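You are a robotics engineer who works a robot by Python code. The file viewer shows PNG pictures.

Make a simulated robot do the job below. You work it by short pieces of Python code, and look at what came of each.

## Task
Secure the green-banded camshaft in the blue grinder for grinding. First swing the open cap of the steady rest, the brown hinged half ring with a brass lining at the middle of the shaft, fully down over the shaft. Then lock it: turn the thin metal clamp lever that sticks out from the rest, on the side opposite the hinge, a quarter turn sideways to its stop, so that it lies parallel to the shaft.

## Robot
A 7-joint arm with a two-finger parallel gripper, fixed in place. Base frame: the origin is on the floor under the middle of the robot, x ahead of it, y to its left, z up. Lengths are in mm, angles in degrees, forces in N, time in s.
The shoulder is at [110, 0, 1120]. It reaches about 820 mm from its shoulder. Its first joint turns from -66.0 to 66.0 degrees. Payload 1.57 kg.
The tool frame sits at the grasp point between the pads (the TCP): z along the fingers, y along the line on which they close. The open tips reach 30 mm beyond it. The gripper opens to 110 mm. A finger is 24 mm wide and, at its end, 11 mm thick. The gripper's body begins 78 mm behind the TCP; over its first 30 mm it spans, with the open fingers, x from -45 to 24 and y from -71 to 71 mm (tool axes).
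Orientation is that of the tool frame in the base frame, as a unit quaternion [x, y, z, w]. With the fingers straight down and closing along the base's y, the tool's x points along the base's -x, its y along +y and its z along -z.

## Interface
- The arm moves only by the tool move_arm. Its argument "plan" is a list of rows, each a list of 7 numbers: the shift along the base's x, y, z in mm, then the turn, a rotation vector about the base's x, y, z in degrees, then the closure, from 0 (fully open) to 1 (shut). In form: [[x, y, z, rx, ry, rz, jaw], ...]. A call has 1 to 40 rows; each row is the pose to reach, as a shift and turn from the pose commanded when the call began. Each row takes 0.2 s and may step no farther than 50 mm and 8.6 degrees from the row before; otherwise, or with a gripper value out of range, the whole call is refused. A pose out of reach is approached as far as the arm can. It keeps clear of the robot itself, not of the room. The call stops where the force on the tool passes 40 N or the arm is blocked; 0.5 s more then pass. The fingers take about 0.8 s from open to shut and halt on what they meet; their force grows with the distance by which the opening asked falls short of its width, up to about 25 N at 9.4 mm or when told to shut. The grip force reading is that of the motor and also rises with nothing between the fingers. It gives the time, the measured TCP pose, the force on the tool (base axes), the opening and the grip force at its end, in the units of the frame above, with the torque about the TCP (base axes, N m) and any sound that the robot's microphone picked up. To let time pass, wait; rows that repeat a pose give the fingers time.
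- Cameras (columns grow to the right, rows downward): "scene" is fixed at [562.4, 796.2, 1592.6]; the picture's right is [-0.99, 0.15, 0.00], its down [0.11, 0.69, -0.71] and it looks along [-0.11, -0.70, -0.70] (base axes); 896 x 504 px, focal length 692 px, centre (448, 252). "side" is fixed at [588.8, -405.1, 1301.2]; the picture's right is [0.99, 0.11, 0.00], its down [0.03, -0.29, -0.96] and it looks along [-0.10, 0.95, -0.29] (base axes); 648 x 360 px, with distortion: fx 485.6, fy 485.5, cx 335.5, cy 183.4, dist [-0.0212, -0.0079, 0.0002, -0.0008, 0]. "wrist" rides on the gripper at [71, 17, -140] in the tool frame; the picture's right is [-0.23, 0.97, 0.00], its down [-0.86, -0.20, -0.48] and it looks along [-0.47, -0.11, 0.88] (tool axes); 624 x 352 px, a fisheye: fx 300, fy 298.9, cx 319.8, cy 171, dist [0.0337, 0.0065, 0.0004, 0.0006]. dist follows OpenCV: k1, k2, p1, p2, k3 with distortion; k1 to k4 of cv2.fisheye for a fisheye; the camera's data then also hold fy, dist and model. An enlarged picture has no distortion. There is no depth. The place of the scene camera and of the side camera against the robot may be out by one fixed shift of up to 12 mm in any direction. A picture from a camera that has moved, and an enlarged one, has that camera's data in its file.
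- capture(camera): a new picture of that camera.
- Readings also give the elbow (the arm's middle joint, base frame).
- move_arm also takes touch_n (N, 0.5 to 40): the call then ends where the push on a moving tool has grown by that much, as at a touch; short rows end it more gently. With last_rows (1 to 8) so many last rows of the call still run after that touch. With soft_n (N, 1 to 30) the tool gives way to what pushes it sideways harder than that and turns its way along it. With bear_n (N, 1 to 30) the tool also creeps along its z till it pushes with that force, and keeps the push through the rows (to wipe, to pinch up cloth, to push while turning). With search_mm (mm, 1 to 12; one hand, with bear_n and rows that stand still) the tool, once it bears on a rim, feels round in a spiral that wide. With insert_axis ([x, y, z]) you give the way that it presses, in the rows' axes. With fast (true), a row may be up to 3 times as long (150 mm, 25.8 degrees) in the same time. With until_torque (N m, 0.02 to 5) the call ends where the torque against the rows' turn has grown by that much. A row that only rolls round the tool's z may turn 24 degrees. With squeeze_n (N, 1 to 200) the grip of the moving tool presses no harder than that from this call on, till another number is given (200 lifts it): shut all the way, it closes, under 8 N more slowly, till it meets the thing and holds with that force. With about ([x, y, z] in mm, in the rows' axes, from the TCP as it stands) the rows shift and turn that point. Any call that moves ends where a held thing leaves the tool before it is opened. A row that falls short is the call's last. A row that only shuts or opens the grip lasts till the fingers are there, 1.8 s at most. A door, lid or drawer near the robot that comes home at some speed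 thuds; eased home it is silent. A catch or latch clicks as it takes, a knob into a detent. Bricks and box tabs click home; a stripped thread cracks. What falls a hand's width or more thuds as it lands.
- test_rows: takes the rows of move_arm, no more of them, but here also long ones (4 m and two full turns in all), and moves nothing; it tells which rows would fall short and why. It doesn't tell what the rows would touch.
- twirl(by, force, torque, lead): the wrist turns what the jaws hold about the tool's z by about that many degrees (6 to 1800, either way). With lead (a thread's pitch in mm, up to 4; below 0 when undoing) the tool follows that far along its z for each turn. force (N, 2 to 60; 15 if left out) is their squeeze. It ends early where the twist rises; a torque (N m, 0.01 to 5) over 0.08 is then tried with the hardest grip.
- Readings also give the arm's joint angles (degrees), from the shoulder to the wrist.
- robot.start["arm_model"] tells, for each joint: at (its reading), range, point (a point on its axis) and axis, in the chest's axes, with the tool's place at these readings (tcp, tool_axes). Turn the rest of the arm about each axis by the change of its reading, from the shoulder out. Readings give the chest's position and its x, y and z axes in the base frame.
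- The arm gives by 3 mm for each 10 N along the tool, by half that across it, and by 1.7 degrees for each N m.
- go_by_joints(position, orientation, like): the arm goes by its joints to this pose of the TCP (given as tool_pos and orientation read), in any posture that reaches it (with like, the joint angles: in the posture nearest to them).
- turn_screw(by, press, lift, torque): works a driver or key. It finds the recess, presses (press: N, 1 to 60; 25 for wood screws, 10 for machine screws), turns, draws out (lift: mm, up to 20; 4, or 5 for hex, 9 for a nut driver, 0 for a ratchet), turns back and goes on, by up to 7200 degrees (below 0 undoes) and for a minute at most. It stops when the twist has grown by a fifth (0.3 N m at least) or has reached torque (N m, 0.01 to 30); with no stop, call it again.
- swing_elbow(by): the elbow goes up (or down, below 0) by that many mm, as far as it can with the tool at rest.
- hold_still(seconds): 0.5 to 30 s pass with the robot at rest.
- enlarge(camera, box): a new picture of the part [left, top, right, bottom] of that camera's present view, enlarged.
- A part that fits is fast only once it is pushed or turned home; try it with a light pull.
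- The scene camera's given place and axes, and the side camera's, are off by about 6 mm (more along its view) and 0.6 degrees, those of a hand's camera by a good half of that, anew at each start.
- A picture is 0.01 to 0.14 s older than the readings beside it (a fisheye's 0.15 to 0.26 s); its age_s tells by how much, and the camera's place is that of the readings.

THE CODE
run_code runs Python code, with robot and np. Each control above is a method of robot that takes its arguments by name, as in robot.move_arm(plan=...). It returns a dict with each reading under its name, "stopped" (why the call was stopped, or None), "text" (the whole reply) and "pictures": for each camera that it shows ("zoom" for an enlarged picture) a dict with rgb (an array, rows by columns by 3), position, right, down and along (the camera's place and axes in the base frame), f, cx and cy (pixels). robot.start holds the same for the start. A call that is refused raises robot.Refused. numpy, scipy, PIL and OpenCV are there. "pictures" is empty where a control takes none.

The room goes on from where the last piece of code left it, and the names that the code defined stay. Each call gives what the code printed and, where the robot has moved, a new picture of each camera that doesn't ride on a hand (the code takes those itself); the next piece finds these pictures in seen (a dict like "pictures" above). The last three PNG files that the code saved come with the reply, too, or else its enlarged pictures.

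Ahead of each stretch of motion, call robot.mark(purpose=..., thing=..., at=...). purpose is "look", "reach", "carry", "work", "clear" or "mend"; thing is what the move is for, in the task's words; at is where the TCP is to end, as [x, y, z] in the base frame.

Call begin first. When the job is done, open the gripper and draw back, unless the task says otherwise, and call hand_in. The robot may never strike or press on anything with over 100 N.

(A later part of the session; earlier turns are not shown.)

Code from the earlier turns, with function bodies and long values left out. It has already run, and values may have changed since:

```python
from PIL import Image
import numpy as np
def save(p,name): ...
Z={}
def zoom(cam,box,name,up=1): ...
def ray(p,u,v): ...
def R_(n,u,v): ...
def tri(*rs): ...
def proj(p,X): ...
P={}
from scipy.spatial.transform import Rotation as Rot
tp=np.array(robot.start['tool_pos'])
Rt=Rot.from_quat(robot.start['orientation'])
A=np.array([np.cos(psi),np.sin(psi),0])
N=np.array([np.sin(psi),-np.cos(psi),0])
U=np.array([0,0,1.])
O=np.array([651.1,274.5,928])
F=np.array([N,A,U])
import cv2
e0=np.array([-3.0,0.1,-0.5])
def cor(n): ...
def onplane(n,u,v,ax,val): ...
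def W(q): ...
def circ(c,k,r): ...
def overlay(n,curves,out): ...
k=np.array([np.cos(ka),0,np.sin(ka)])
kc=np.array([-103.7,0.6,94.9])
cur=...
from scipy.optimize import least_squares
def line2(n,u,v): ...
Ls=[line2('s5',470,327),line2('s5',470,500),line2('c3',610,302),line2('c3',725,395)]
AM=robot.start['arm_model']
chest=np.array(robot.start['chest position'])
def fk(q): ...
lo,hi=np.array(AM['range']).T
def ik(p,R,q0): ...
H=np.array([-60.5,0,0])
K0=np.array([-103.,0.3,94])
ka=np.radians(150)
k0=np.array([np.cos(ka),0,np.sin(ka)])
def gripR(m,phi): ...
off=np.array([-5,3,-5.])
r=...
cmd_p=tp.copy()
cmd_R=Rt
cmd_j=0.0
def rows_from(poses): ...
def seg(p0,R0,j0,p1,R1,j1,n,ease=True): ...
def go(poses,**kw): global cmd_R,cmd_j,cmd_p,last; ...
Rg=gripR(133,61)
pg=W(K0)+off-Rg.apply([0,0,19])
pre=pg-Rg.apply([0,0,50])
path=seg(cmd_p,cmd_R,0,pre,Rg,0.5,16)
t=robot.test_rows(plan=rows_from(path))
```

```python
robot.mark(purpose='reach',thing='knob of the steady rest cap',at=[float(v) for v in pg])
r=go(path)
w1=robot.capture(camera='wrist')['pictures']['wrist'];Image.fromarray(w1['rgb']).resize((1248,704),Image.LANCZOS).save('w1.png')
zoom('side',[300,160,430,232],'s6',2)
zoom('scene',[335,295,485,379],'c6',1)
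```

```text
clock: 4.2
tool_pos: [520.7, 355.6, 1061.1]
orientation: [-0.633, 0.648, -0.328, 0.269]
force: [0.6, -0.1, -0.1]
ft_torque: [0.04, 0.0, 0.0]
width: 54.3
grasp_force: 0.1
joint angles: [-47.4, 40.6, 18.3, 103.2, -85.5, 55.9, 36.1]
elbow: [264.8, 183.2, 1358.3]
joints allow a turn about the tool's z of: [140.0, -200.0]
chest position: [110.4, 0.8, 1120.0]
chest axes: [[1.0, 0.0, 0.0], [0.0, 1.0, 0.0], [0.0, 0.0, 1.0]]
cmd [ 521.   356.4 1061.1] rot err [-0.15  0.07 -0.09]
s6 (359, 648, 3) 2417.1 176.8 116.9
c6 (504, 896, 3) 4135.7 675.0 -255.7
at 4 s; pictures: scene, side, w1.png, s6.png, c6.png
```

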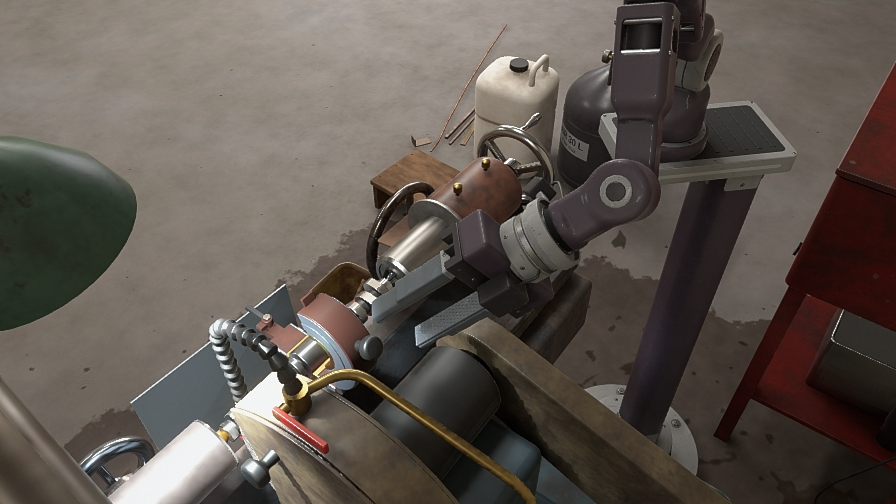

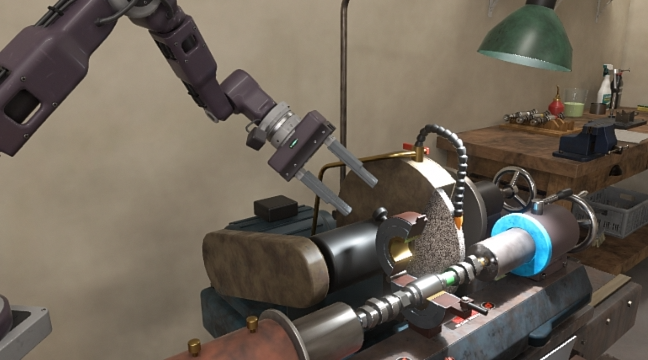

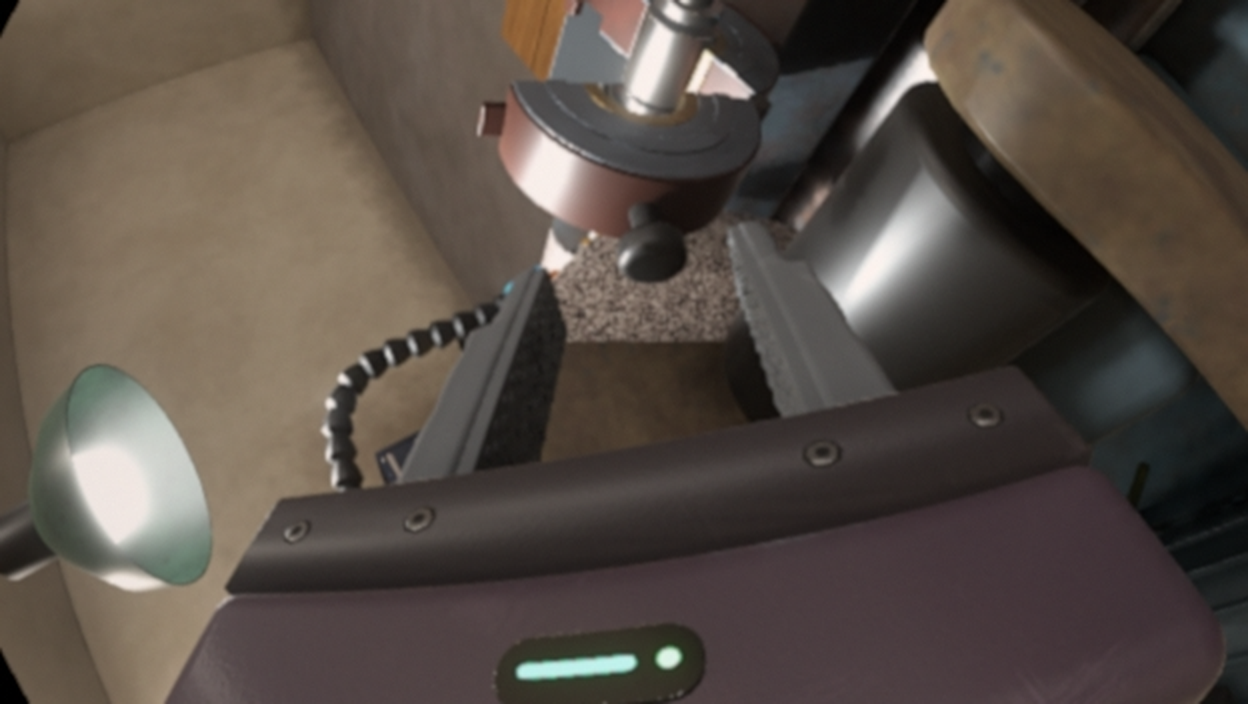

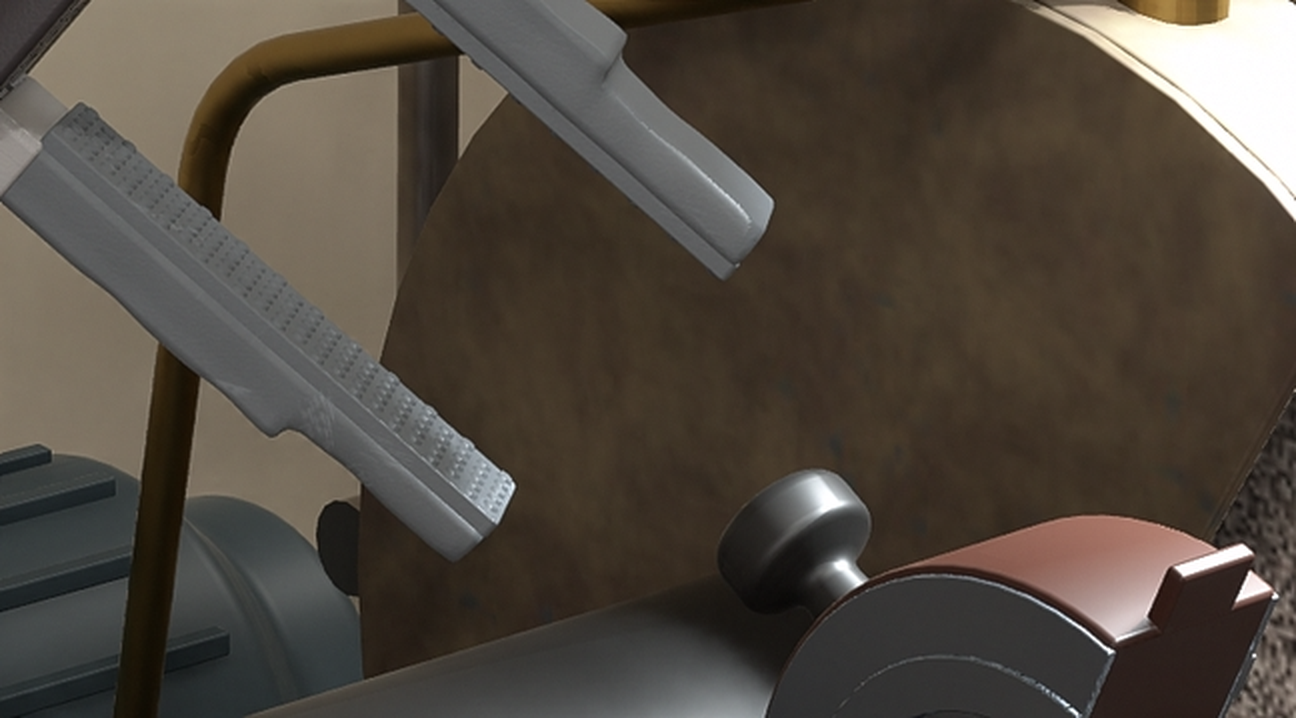

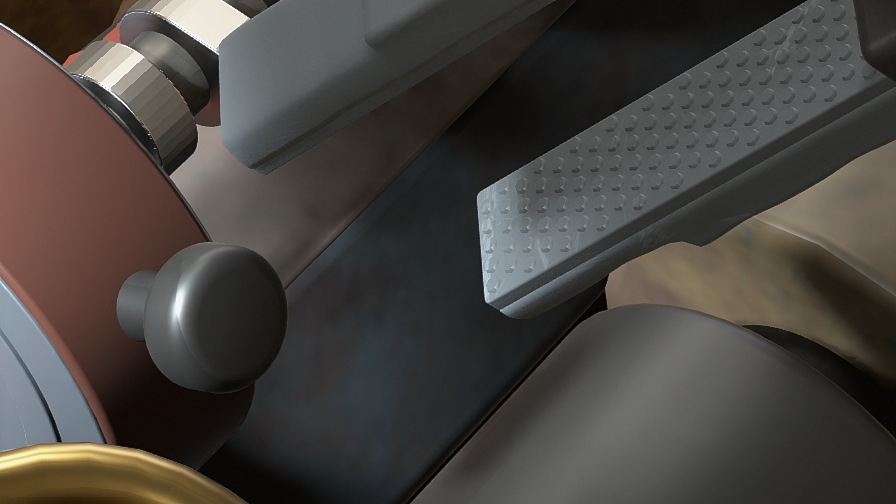

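```python
def shift(a,b,box):
    l,t,r,bt=box;g=lambda x:cv2.cvtColor(x[t:bt,l:r],cv2.COLOR_RGB2GRAY).astype(np.float32)
    return np.round(cv2.phaseCorrelate(g(a),g(b),cv2.createHanningWindow((r-l,bt-t),cv2.CV_32F))[0],2)
a=robot.start['pictures']['scene']['rgb'];b=seen['scene']['rgb']
for n,bx in {'can':(470,45,570,125),'cups':(430,150,500,205),'lever':(240,300,290,345),'cap':(295,290,365,380),'knob':(350,330,390,365),'valve':(260,370,340,460),'tail':(140,410,240,500)}.items():print(n,shift(a,b,bx))
a=robot.start['pictures']['side']['rgb'];b=seen['side']['rgb']
for n,bx in {'vice':(545,110,630,170),'cups':(180,305,290,360),'lever':(440,285,500,325),'cap':(375,205,430,280),'tail':(480,200,580,280)}.items():print(n,shift(a,b,bx))
p=np.array(last['tool_pos']);R=Rot.from_quat(last['orientation']);w=last['width']/2
for nm,loc,s,c in (('low +x',(12,w,30),(498,524),(478,193)),('low -x',(-12,w,30),(517,483),(486,302)),('up -x',(-12,-w,30),None,(266,174)),('up +x',(12,-w,30),(725,280),None)):
    X=p+R.apply(loc);print(nm,X.round(1),(2*proj(Z['s6'],X)).round(),s,proj(Z['c6'],X).round(),c)
    if s and c:
        x,e=tri(R_('s6',*s),R_('c6',*c));print('   tri',x.round(1),e[0],'off',(X-x).round(1))
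x,e=tri(R_('s6',794,541),R_('c6',215,317));print('knob',x.round(1),e[0],P['knob'].round(1))
zoom('side',[355,200,463,260],'s1b',2)
zoom('scene',[230,280,380,364],'c1b',1)
zoom('scene',[270,315,420,399],'c2b',1)
```

```text
can [-0.01  0.13]
cups [0.85 0.2 ]
lever [0.66 0.64]
cap [1.03 0.32]
knob [1.96 1.14]
valve [0.01 0.  ]
tail [0.47 0.46]
vice [0.04 0.04]
cups [-0.66 -0.4 ]
lever [-0.68 -0.72]
cap [-0.95  0.38]
tail [-0.66 -0.14]
low +x [ 525.5  340.7 1021.9] [463. 550.] (498, 524) [494. 241.] (478, 193)
   tri [ 529.5  335.4 1028.7] [-2.2 -0.1  0.2] off [-4.   5.3 -6.8]
low -x [ 526.8  364.6 1020.3] [483. 510.] (517, 483) [503. 356.] (486, 302)
   tri [ 530.8  358.5 1027.7] [-2.2 -0.1  0.2] off [-4.   6.1 -7.3]
up -x [ 561.7  365.5 1061.9] [694. 281.] None [284. 231.] (266, 174)
up +x [ 560.4  341.5 1063.5] [680. 315.] (725, 280) [279. 114.] None
knob [ 577.3  350.2 1022. ] [-2.4 -0.  -0. ] [ 578.7  348.7 1022.9]
s1b (359, 648, 3) 2898.4 -115.7 -99.4
c1b (504, 896, 3) 4135.7 1302.2 -166.1
c2b (504, 896, 3) 4135.7 1063.3 -375.2
at 4 s; pictures: s1b.png, c1b.png, c2b.png
```

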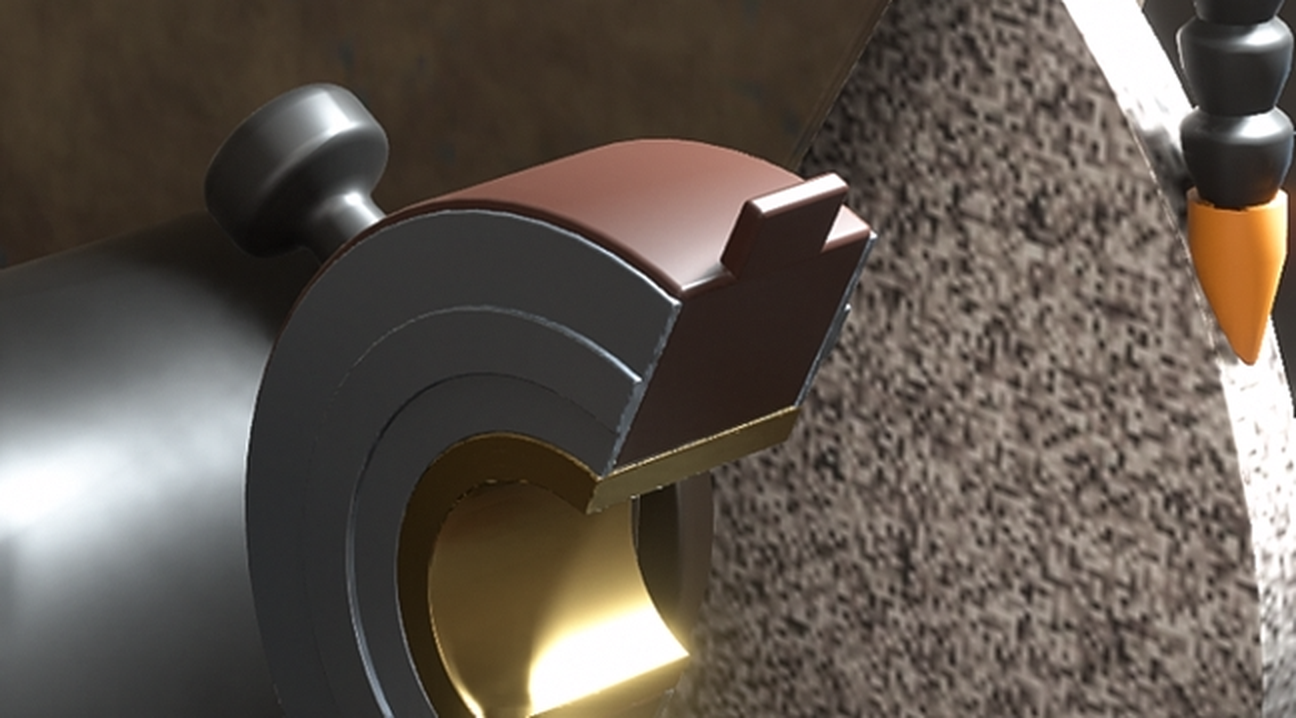

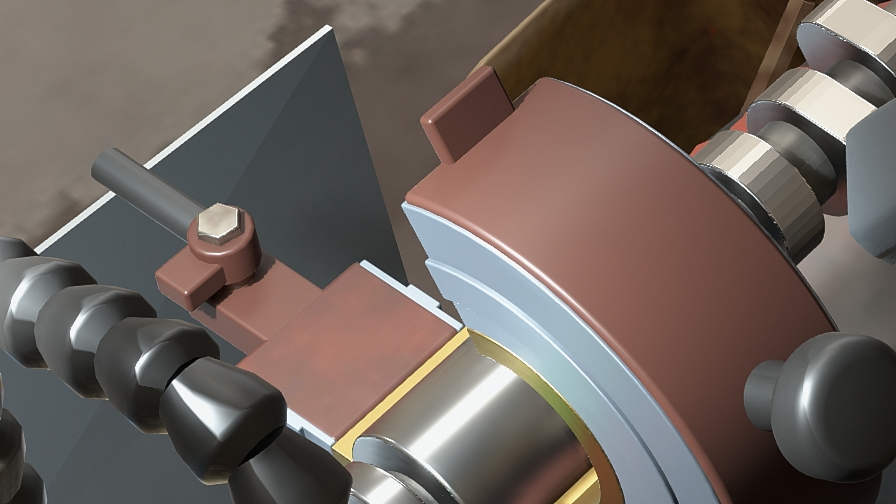

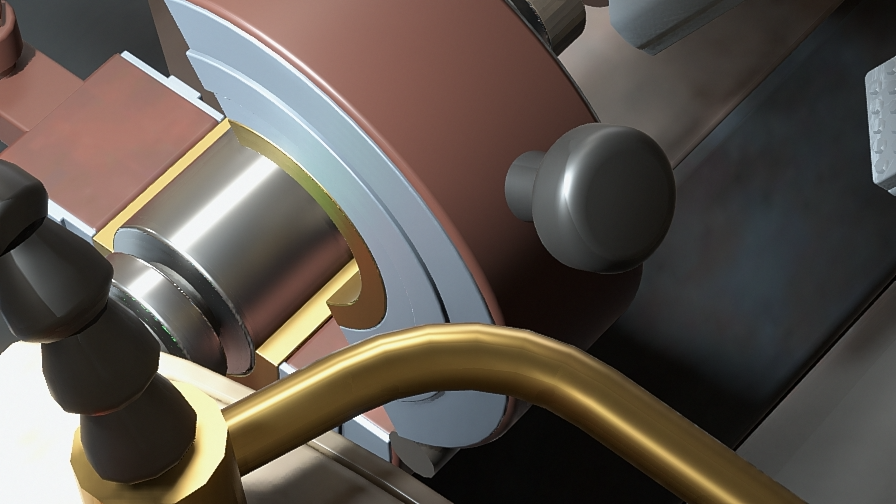

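```python
off=np.array([-4,5.7,-7.])
knob=x+off
pz=zoom('wrist',[220,0,420,180],'w2',2)
im=np.array(Image.open('w2.png'))
def dot(X,col=(0,255,0)):
    u=(2*proj(pz,X)).round().astype(int);cv2.drawMarker(im,tuple(int(v) for v in u),col,cv2.MARKER_CROSS,14,1)
dot(knob)
for loc in((12,w,30),(-12,w,30),(12,-w,30),(-12,-w,30)):dot(p+R.apply(loc),(255,0,0))
sh=-1.0*N
for k_ in('lowNearFront','brassNear','brassFar','bolt'):dot(P[k_]+off+sh)
for s_,c_ in(((843,178),(424,117)),((754,204),(488,67)),((875,234),(402,203))):
    X,e=tri(R_('s1b',*s_),R_('c1b',*c_));dot(X+off);print(F@(X-O))
X,e=tri(R_('s2',925,368),R_('c1b',219,221));print('bolt',F@(X-O))
Image.fromarray(im).save('w2.png');print(knob,R.inv().apply(knob-p))
```

```text
w2 (624, 624, 3) 812.0 311.1 566.9
[-16.19309047   8.82630834 116.6539337 ]
[-17.00732957  -6.54296656 116.62373723]
[-19.32766259  19.5231392  105.59885516]
bolt [72.8177181   0.08217939 17.35864167]
[ 573.27288819  355.85751698 1015.0499181 ] [-6.18337805  1.40110768 69.6016355 ]
at 4 s; pictures: w2.png
```

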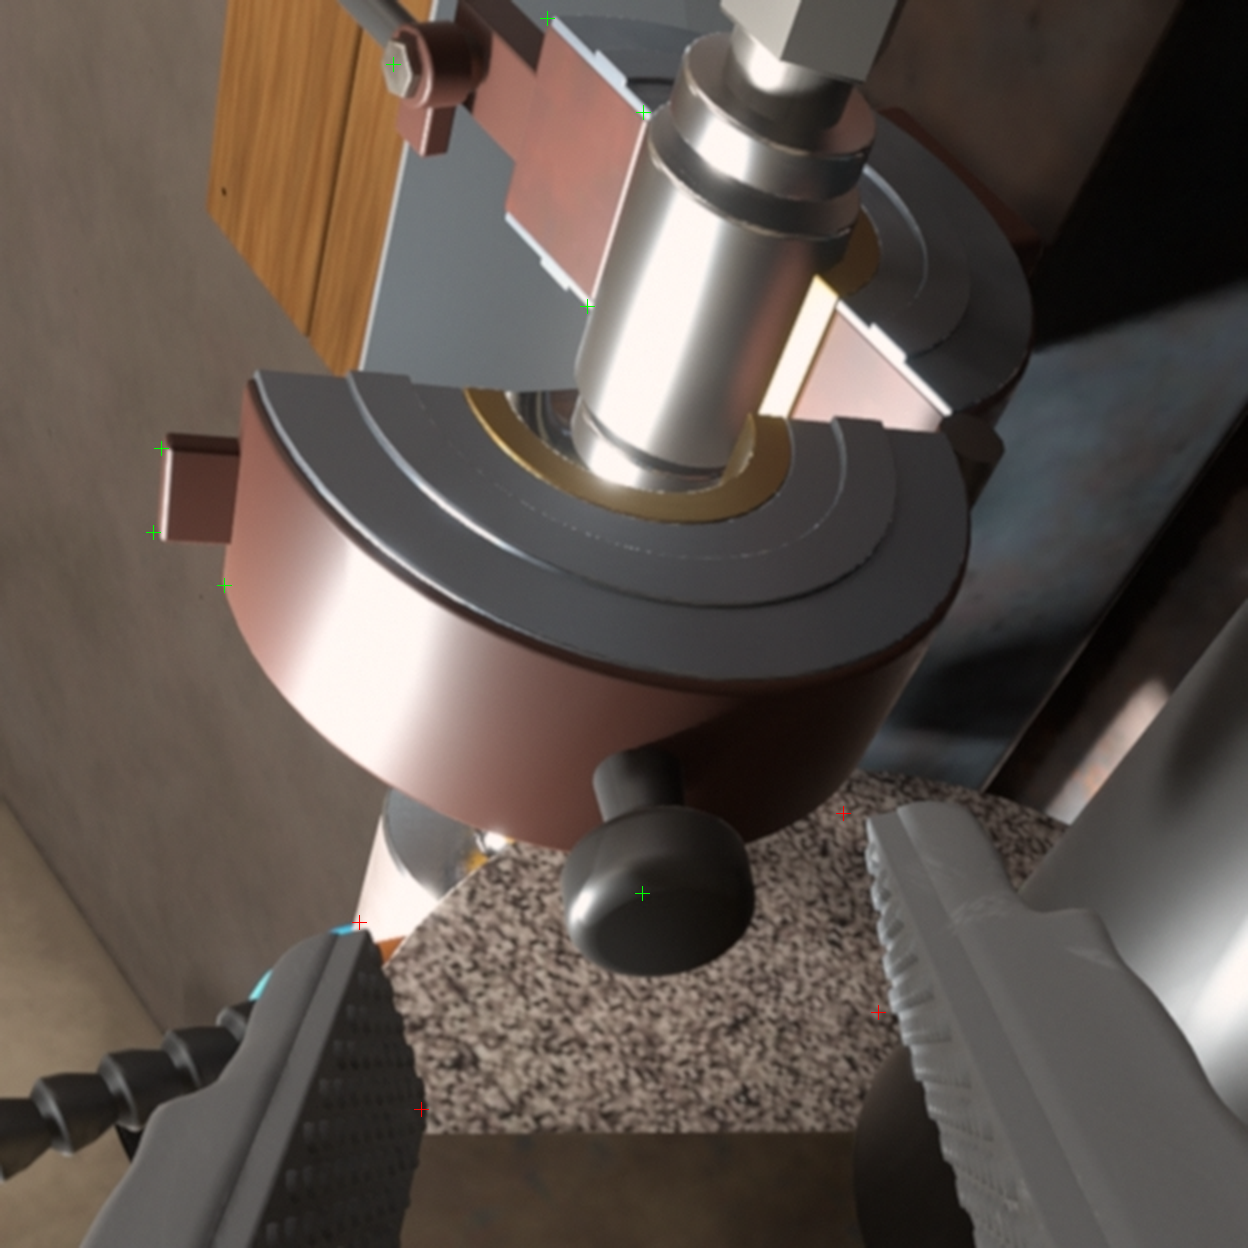

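```python
O2=O+off-1.0*N
def W2(q):return O2+np.array(q,float)@F
pg=knob-Rg.apply([0,0,18])
Hw=W2(H)
def arc(p0,R0,ths,j):
    return [(Hw+Rot.from_rotvec(A*np.radians(t)).apply(p0-Hw),Rot.from_rotvec(A*np.radians(t))*R0,j) for t in ths]
path=seg(cmd_p,cmd_R,0.5,pg,Rg,0.6,5)
t=robot.test_rows(plan=rows_from(path+arc(pg,Rg,np.linspace(5,70,14),0.6)));print(t['text'])
if 'every row is in reach' in t['text']:
    robot.mark(purpose='reach',thing='knob of the steady rest cap',at=[float(v) for v in pg])
    r=go(path+[(pg,Rg,1.0)])
    zoom('wrist',[220,0,420,180],'w3',1)
    zoom('side',[330,180,460,252],'s7',2)
    zoom('scene',[290,295,440,379],'c7',1)
```

```text
every row is in reach
clock: 6.6
tool_pos: [558.9, 356.4, 1027.2]
orientation: [-0.631, 0.649, -0.327, 0.27]
force: [-0.3, 0.6, 0.5]
ft_torque: [0.0, -0.02, -0.09]
width: 25.4
grasp_force: 25.2
joint angles: [-45.0, 47.0, 15.9, 98.5, -90.2, 52.5, 37.3]
elbow: [290.6, 190.6, 1329.8]
joints allow a turn about the tool's z of: [130.0, -210.0]
chest position: [110.4, 0.8, 1120.0]
chest axes: [[1.0, 0.0, 0.0], [0.0, 1.0, 0.0], [0.0, 0.0, 1.0]]
cmd [ 559.5  357.3 1026.6] rot err [ 0.09  0.02 -0.24]
w3 (624, 624, 3) 812.0 311.1 566.9
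s7 (359, 648, 3) 2415.5 27.2 17.0
c7 (504, 896, 3) 4135.7 943.8 -255.7
at 7 s; pictures: scene, side, w3.png, s7.png, c7.png
```

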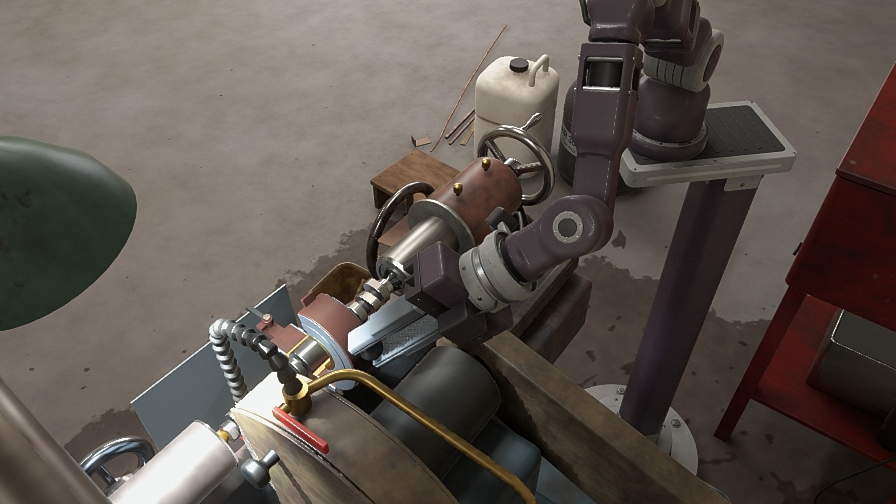

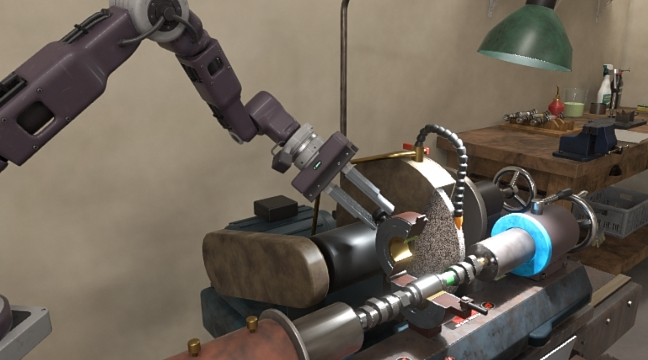

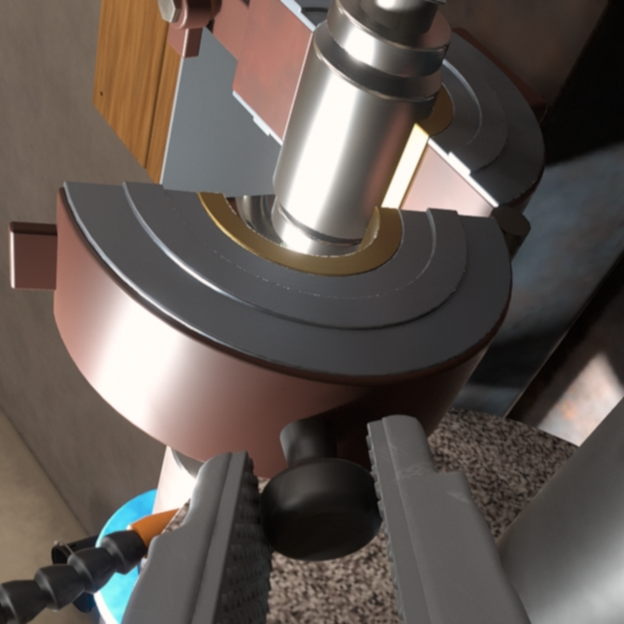

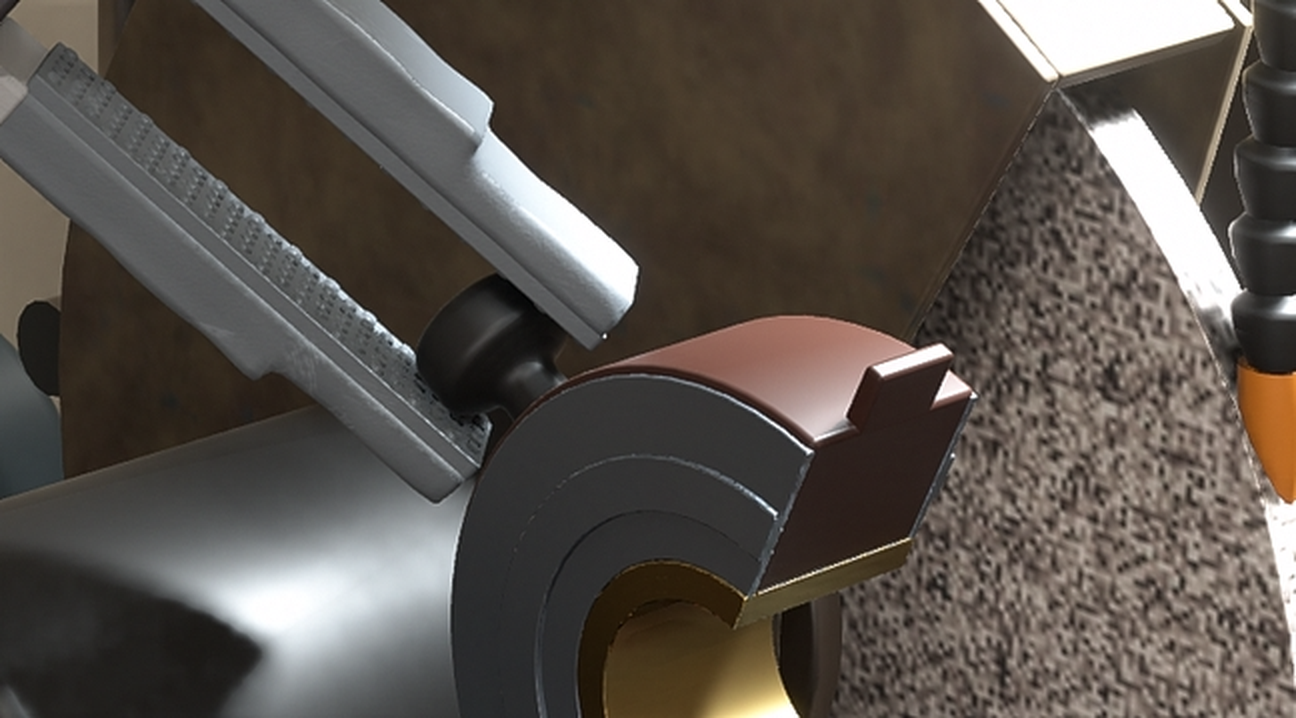

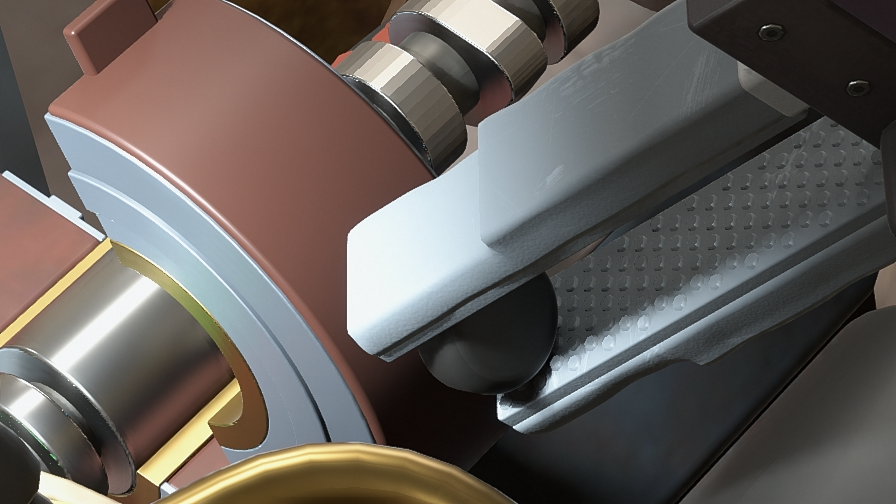

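```python
robot.mark(purpose='work',thing='cap of the steady rest',at=[float(v) for v in arc(pg,Rg,[68],1)[0][0]])
s=np.arange(1,16)/15;s=0.5*s+0.5*(3*s*s-2*s**3)
r=go(arc(pg,Rg,62*s,1.0))
zoom('side',[388,255,508,322],'s8',2)
zoom('scene',[235,290,385,374],'c8',1)
zoom('wrist',[220,0,420,180],'w4',1)
print(F@np.array(r['force']))
```

```text
clock: 10.1
tool_pos: [643.4, 270.8, 1018.3]
orientation: [-0.562, 0.773, 0.191, 0.223]
force: [0.7, -1.9, -1.5]
ft_torque: [0.01, 0.21, 0.16]
width: 25.4
grasp_force: 24.9
joint angles: [6.5, 63.4, 64.9, 69.3, -38.4, 48.0, -26.8]
elbow: [417.7, -10.0, 1264.1]
joints allow a turn about the tool's z of: [240.0, -160.0]
chest position: [110.4, 0.8, 1120.0]
chest axes: [[1.0, 0.0, 0.0], [0.0, 1.0, 0.0], [0.0, 0.0, 1.0]]
cmd [ 645.7  270.5 1019.1] rot err [0.14 0.78 0.2 ]
s8 (359, 648, 3) 2576.7 -276.0 -380.5
c8 (504, 896, 3) 4135.7 1272.3 -225.9
w4 (624, 624, 3) 812.0 311.1 566.9
[ 1.84142835 -0.84210548 -1.5       ]
at 10 s; pictures: scene, side, s8.png, c8.png, w4.png
```

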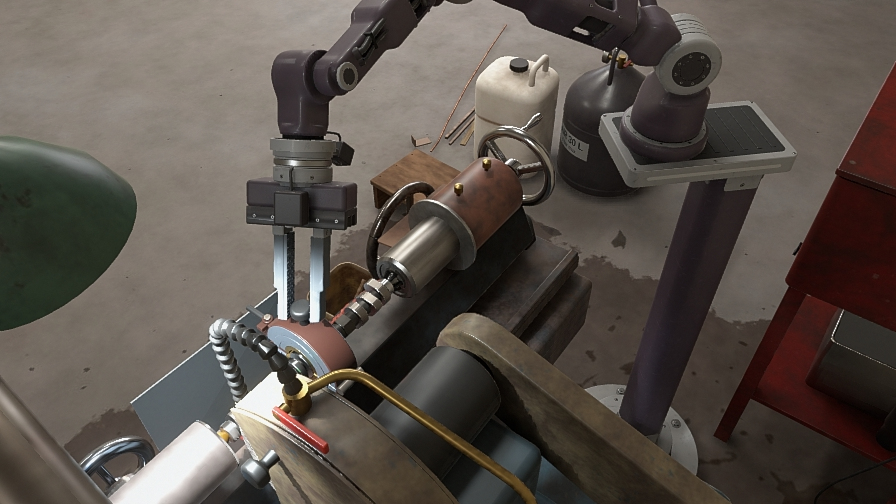

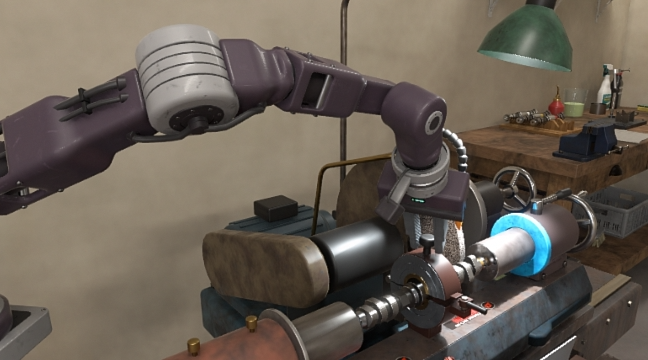

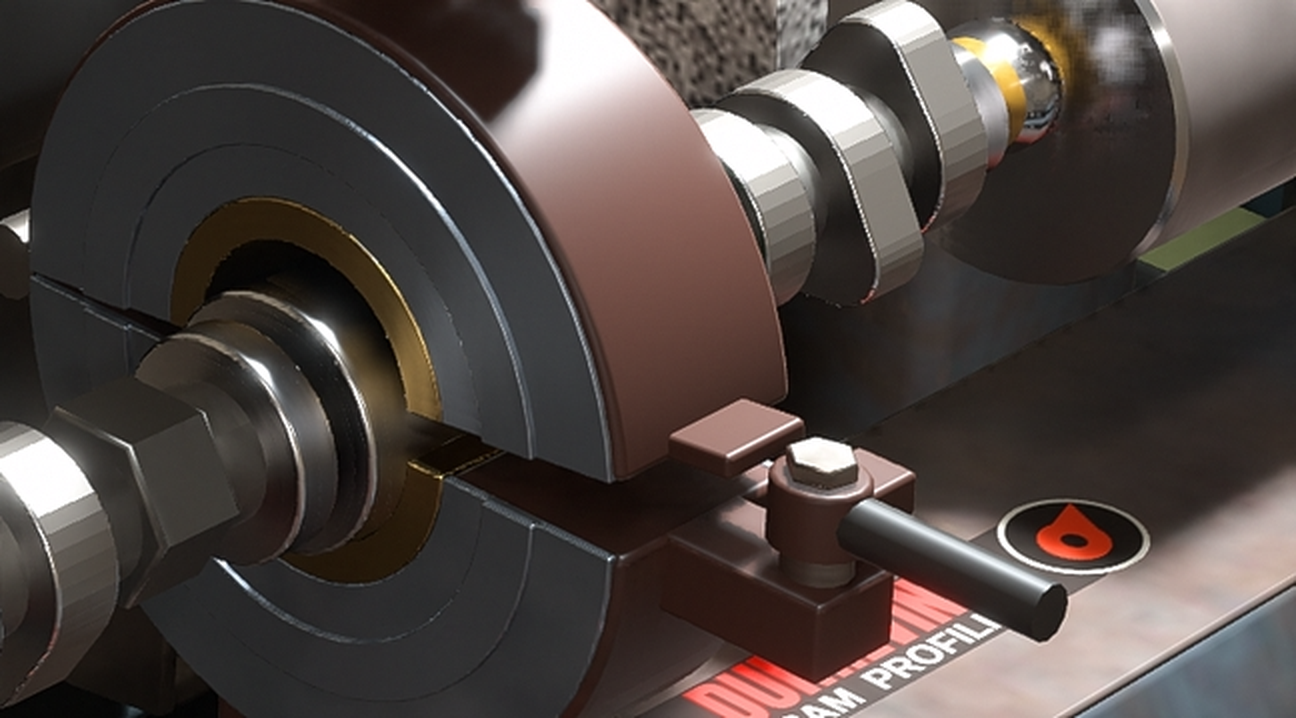

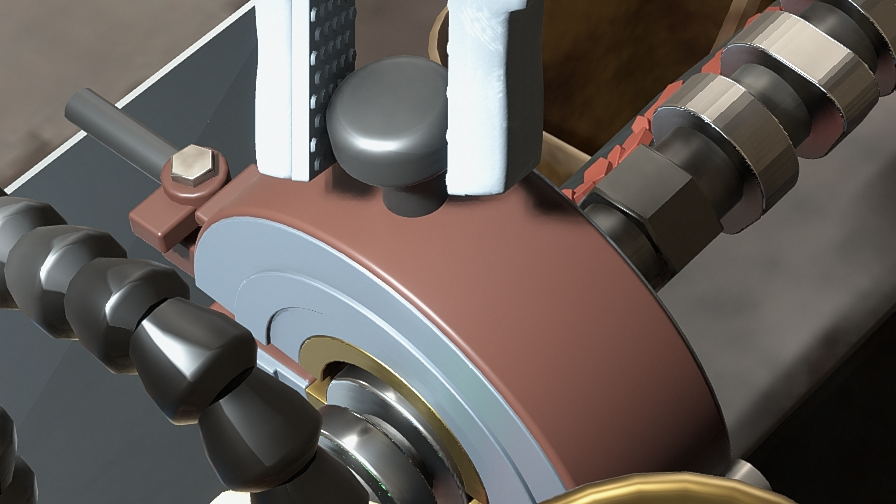

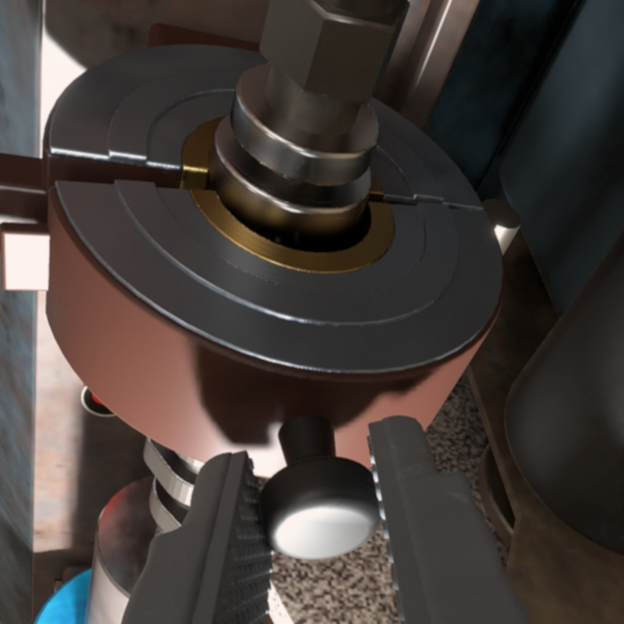

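```python
r=go(arc(pg,Rg,[63.5,65,66.2,67.2,68,68.7,69.4],1.0),touch_n=9)
print(F@np.array(r['force']))
zoom('side',[388,255,508,322],'s9',2)
zoom('wrist',[220,0,420,180],'w5',1)
```

```text
clock: 11.8
tool_pos: [651.0, 265.7, 1011.0]
orientation: [-0.545, 0.772, 0.245, 0.218]
force: [-6.1, 0.6, 4.3]
ft_torque: [-0.04, -0.12, 0.06]
width: 25.4
grasp_force: 25.4
joint angles: [8.2, 68.5, 69.6, 62.8, -35.3, 53.0, -31.8]
elbow: [426.5, -20.6, 1232.9]
joints allow a turn about the tool's z of: [240.0, -150.0]
chest position: [110.2, 0.8, 1120.0]
chest axes: [[1.0, 0.0, 0.0002], [0.0, 1.0, 0.0], [-0.0002, 0.0, 1.0]]
cmd [ 654.2  261.9 1009.6] rot err [-0.17 -0.18  0.28]
[-4.72401112 -3.90560097  4.3       ]
s9 (359, 648, 3) 2576.7 -276.0 -380.5
w5 (624, 624, 3) 812.0 311.1 566.9
at 12 s; pictures: scene, side, s9.png, w5.png
```

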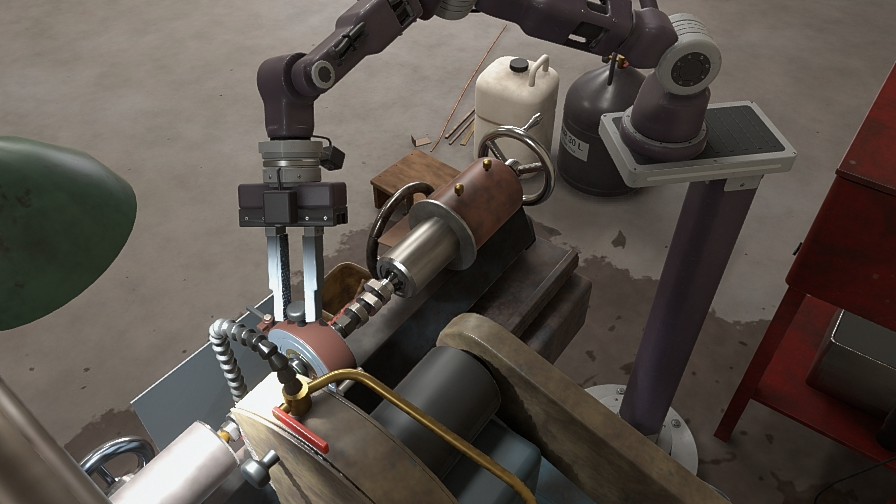

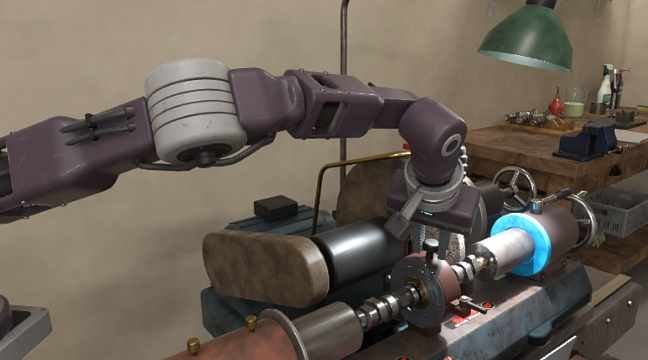

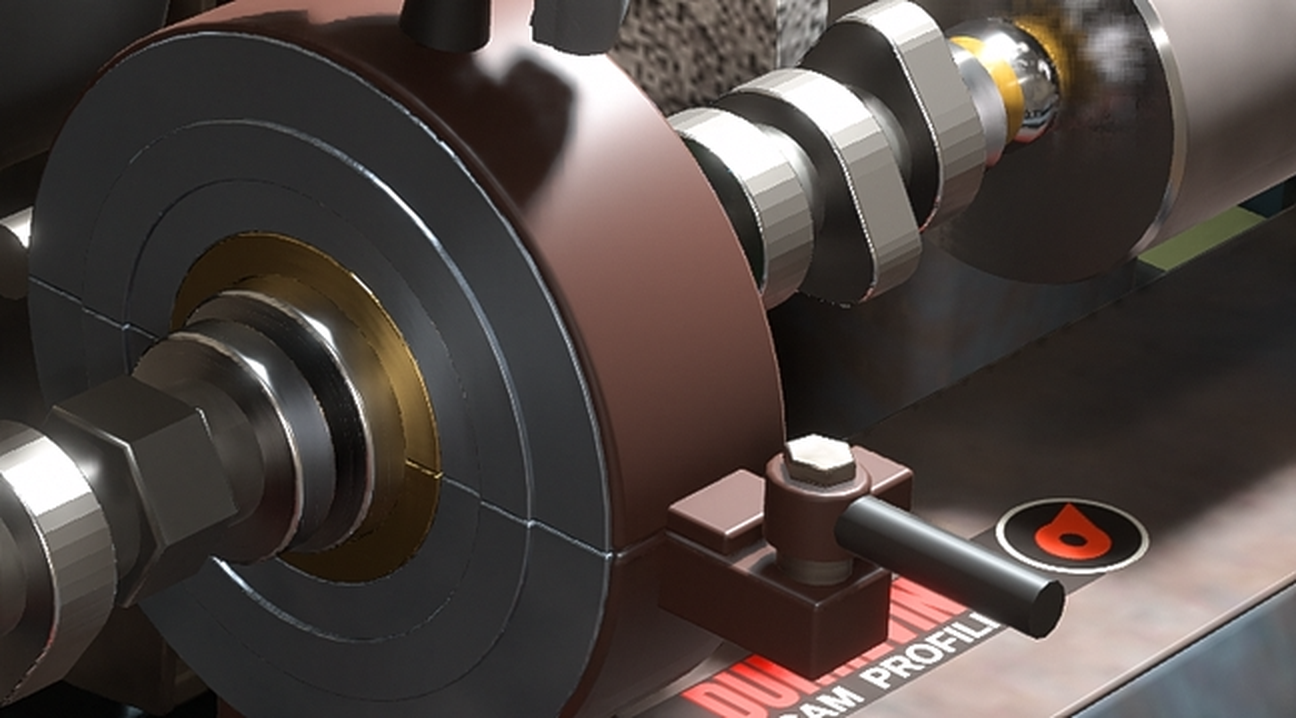

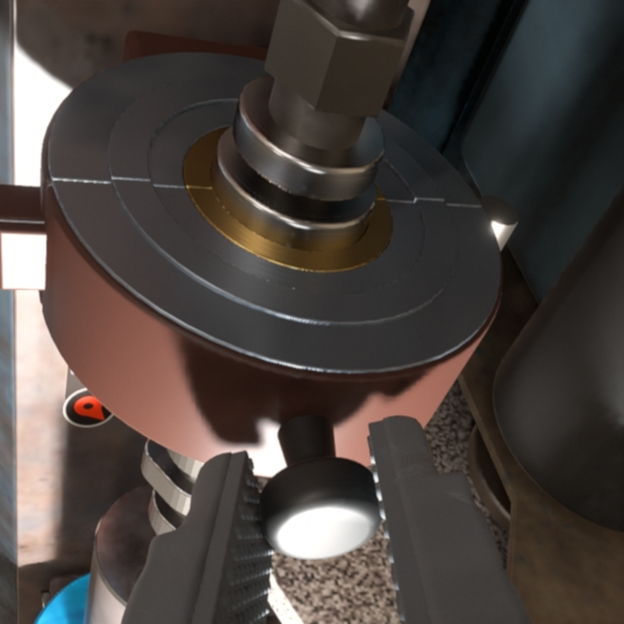

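```python
zoom('scene',[235,290,385,374],'c9',1)
print('bolt shift scene',shift(Z['c8']['rgb'],Z['c9']['rgb'],(120,130,240,230)))
xb,e=tri(R_('s9',819,452),R_('c9',197,164));print('bolt',F@(xb+off-O2),e[0])
PV=np.array([72.2,0,10.3])
def sd_cyl(Q,c,ax,r,h):
    d=Q-c;t=d@ax;rad=np.linalg.norm(d-np.outer(t,ax),axis=1);q=np.c_[rad-r,abs(t)-h]
    return np.linalg.norm(np.maximum(q,0),axis=1)+np.minimum(q.max(1),0)
def sd_box(Q,c,hs):
    q=abs(Q-c)-hs;return np.linalg.norm(np.maximum(q,0),axis=1)+np.minimum(q.max(1),0)
def boxpts(l,h,st):
    g=np.stack(np.meshgrid(*[np.linspace(a,b,int(np.ceil((b-a)/st))+1) for a,b in zip(l,h)]),-1).reshape(-1,3)
    return g[((g==np.array(l))|(g==np.array(h))).any(1)]
def handpts(w):
    f=np.r_[boxpts((-12,0,-6),(12,11,30),1),boxpts((-12,0,-78),(12,16,-6),3)]+[0,w/2,0]
    return np.r_[f,f*[1,-1,1],boxpts((-45,-71,-130),(24,71,-78),5),boxpts((50,-5,-160),(92,39,-120),6)]
def clear(p,R,w,th):
    Q=(p+R.apply(handpts(w))-O2)@F.T;u=np.array([np.cos(np.radians(th)),np.sin(np.radians(th)),0]);kk=np.array([.127,0,.992])
    dl=sd_cyl(Q,PV+u*18,u,4,18.3);i=dl.argmin()
    return {k:round(float(v),1) for k,v in dict(lever=dl[i],at_r=(Q[i]-PV)@u,hub=sd_cyl(Q,np.array([PV[0],0,9]),U,7.5,9).min(),br=sd_box(Q,np.array([66,0,-6.5]),np.array([14,9,6.5])).min(),
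      cap=sd_cyl(Q,np.array([-1.5,0,0]),np.array([0,1.,0]),55,20).min(),knob=sd_cyl(Q,kk*76.2-[1.5,0,0],kk,12.5,7).min(),shaft=sd_cyl(Q,np.zeros(3),np.array([0,1.,0]),40,400).min(),hose=sd_cyl(Q,np.array([-35,117,140]),U,12,90).min()).items()}
def levR(psi,h=(0.0,-0.45,0.893)):
    h=np.array(h)/np.linalg.norm(h);z=-h;x=np.array([0,-1.,0]);x-=z*(x@z);x/=np.linalg.norm(x);y=np.cross(z,x)
    return Rot.from_matrix(F.T@Rot.from_rotvec(h*np.radians(psi)).as_matrix()@np.array([x,y,z]).T)
print('tool axes now',(F@cmd_R.as_matrix()).T.round(2),(F@levR(0).as_matrix()).T.round(2))
def levpose(th,gap=0,rc=27):
    R=levR(-10+45*th/90);t=np.radians(th);u=np.array([np.cos(t),np.sin(t),0]);h=-F@R.apply([0,0,1])
    m=np.cross(h,u);m/=np.linalg.norm(m)
    c=PV+u*rc-m*(4+gap)
    sy=-np.sign((F@R.apply([0,1,0]))[0])
    return W2(c)-R.apply([-12,11*sy,20]),R,1.0
q=np.array(last['joint angles'])
for th in(0,15,30,45,60,75,90,97):
    p_,R_l,_=levpose(th);q,e=ik(p_,R_l,q);print(th,p_.round(),q.round(),round(e,2),clear(p_,R_l,0,th))
print(np.degrees((levR(-10)*cmd_R.inv()).magnitude()))
```

```text
c9 (504, 896, 3) 4135.7 1272.3 -225.9
bolt shift scene [1.32 0.52]
bolt [71.28320984  0.24792408 18.43616877] [-3.7  0.2 -0.9]
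tool axes now [[ 0.3  -0.74 -0.6 ]
 [-0.87 -0.47  0.14]
 [-0.39  0.48 -0.78]] [[-0.   -0.89 -0.45]
 [-1.    0.    0.  ]
 [ 0.    0.45 -0.89]]
0 [705. 187. 941.] [  1.  63.  39.  69. -37.  35.   4.] 0.0 {'lever': 0.0, 'at_r': 27.0, 'hub': 19.0, 'br': 16.9, 'cap': 41.8, 'knob': 39.4, 'shaft': 51.3, 'hose': 138.0}
15 [712. 191. 942.] [  1.  65.  41.  65. -39.  37.  -3.] 0.0 {'lever': -0.0, 'at_r': 27.0, 'hub': 19.2, 'br': 18.4, 'cap': 42.9, 'knob': 35.2, 'shaft': 49.4, 'hose': 134.8}
30 [717. 197. 943.] [  0.  66.  44.  62. -41.  39. -10.] 0.0 {'lever': 0.0, 'at_r': 27.0, 'hub': 18.1, 'br': 17.8, 'cap': 43.3, 'knob': 30.2, 'shaft': 47.8, 'hose': 132.1}
45 [721. 204. 944.] [ -0.  68.  46.  60. -44.  41. -16.] 0.0 {'lever': -0.0, 'at_r': 27.0, 'hub': 15.3, 'br': 15.9, 'cap': 40.5, 'knob': 25.1, 'shaft': 46.4, 'hose': 130.3}
60 [723. 212. 945.] [ -1.  69.  47.  58. -46.  43. -23.] 0.0 {'lever': 0.0, 'at_r': 27.0, 'hub': 12.4, 'br': 13.8, 'cap': 35.9, 'knob': 20.4, 'shaft': 45.2, 'hose': 130.0}
75 [724. 219. 946.] [ -2.  69.  49.  57. -47.  44. -29.] 0.0 {'lever': 0.0, 'at_r': 27.0, 'hub': 9.9, 'br': 11.3, 'cap': 30.5, 'knob': 17.0, 'shaft': 43.0, 'hose': 131.0}
90 [722. 226. 948.] [ -2.  70.  50.  57. -49.  45. -35.] 0.0 {'lever': -0.0, 'at_r': 27.0, 'hub': 7.9, 'br': 8.8, 'cap': 24.4, 'knob': 16.1, 'shaft': 36.2, 'hose': 130.2}
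97 [720. 229. 948.] [ -2.  70.  50.  58. -50.  45. -38.] 0.0 {'lever': -0.0, 'at_r': 27.0, 'hub': 6.4, 'br': 7.5, 'cap': 21.4, 'knob': 16.4, 'shaft': 32.9, 'hose': 128.9}
37.660314353471506
at 12 s; pictures: c9.png
```

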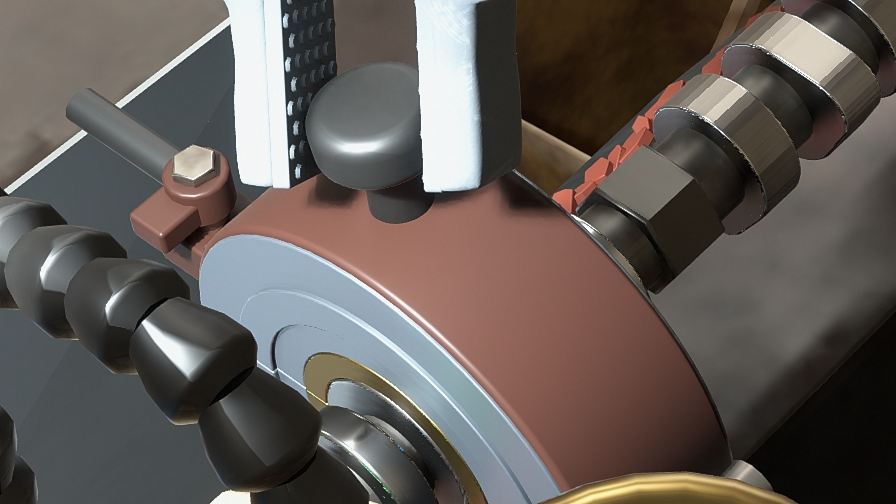

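```python
PV=np.array([70.4,0.2,11.5])
from scipy.interpolate import CubicSpline
pl,Rl,_=levpose(0,gap=9)
pc,Rc,_=arc(pg,Rg,[68],1)[0]
tipc=pc+Rc.apply([0,0,30]);tipl=pl+Rl.apply([0,0,30])
print(F@(tipc-O2),F@(tipl-O2))
hc=-Rc.apply([0,0,1])
wp=np.array([tipc,tipc+22*hc+4*N,W2([52,-30,84]),W2([92,-30,48]),tipl])
d=np.r_[0,np.cumsum(np.linalg.norm(np.diff(wp,axis=0),axis=1))];cs=CubicSpline(d/d[-1],wp,bc_type='natural')
rv=(Rl*Rc.inv()).as_rotvec();path=[]
n=13
for i in range(1,n+1):
    s=i/n;s=0.5*s+0.5*(3*s*s-2*s**3);sr=np.clip((s-0.12)/0.8,0,1)
    R=Rot.from_rotvec(rv*sr)*Rc;j=0.62+0.38*np.clip((s-0.25)/0.45,0,1)
    p=cs(s)-R.apply([0,0,30]);path.append((p,R,j));print(i,(F@(cs(s)-O2)).round(),round(j,2),clear(p,R,110*(1-path[max(0,i-3)][2]),0))
print(robot.test_rows(plan=rows_from(path+[levpose(t) for t in range(0,100,10)]))['text'])
```

```text
[ 5.70634244  6.74303204 66.70622043] [106.14910715 -19.16843983  -9.45805478]
1 [10.  3. 74.] 0.62 {'lever': 56.0, 'at_r': -29.1, 'hub': 50.3, 'br': 63.6, 'cap': 14.3, 'knob': 5.2, 'shaft': 29.4, 'hose': 100.0}
2 [15. -2. 82.] 0.62 {'lever': 60.0, 'at_r': -23.3, 'hub': 55.2, 'br': 70.9, 'cap': 22.3, 'knob': 4.1, 'shaft': 37.3, 'hose': 107.4}
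3 [ 24. -10.  88.] 0.62 {'lever': 63.0, 'at_r': -14.4, 'hub': 59.2, 'br': 76.7, 'cap': 29.8, 'knob': 9.7, 'shaft': 43.6, 'hose': 119.6}
4 [ 36. -20.  89.] 0.63 {'lever': 64.9, 'at_r': -2.2, 'hub': 60.9, 'br': 78.5, 'cap': 36.2, 'knob': 16.5, 'shaft': 46.3, 'hose': 131.4}
5 [ 50. -29.  85.] 0.71 {'lever': 65.5, 'at_r': 12.1, 'hub': 61.4, 'br': 77.2, 'cap': 40.4, 'knob': 21.8, 'shaft': 45.0, 'hose': 142.8}
6 [ 65. -34.  77.] 0.79 {'lever': 62.4, 'at_r': 25.8, 'hub': 60.8, 'br': 74.1, 'cap': 38.9, 'knob': 26.8, 'shaft': 42.4, 'hose': 150.4}
7 [ 79. -33.  65.] 0.87 {'lever': 54.9, 'at_r': 34.6, 'hub': 55.5, 'br': 67.6, 'cap': 36.1, 'knob': 38.2, 'shaft': 41.7, 'hose': 155.9}
8 [ 90. -31.  52.] 0.95 {'lever': 43.8, 'at_r': 41.6, 'hub': 42.9, 'br': 57.2, 'cap': 34.8, 'knob': 51.9, 'shaft': 42.9, 'hose': 160.5}
9 [ 97. -28.  37.] 1.0 {'lever': 31.2, 'at_r': 39.3, 'hub': 29.2, 'br': 43.1, 'cap': 35.4, 'knob': 64.6, 'shaft': 45.3, 'hose': 160.8}
10 [101. -25.  23.] 1.0 {'lever': 18.5, 'at_r': 36.9, 'hub': 19.6, 'br': 29.7, 'cap': 37.5, 'knob': 70.1, 'shaft': 48.6, 'hose': 154.0}
11 [104. -23.  10.] 1.0 {'lever': 7.9, 'at_r': 24.4, 'hub': 19.1, 'br': 20.6, 'cap': 39.4, 'knob': 56.1, 'shaft': 51.3, 'hose': 147.6}
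12 [105. -21.  -1.] 1.0 {'lever': 6.5, 'at_r': 26.1, 'hub': 19.9, 'br': 16.3, 'cap': 40.0, 'knob': 46.1, 'shaft': 51.5, 'hose': 144.6}
13 [106. -19.  -9.] 1.0 {'lever': 9.0, 'at_r': 27.0, 'hub': 20.6, 'br': 16.7, 'cap': 41.3, 'knob': 40.0, 'shaft': 48.0, 'hose': 143.7}
every row is in reach
at 12 s; pictures: scene, side
```

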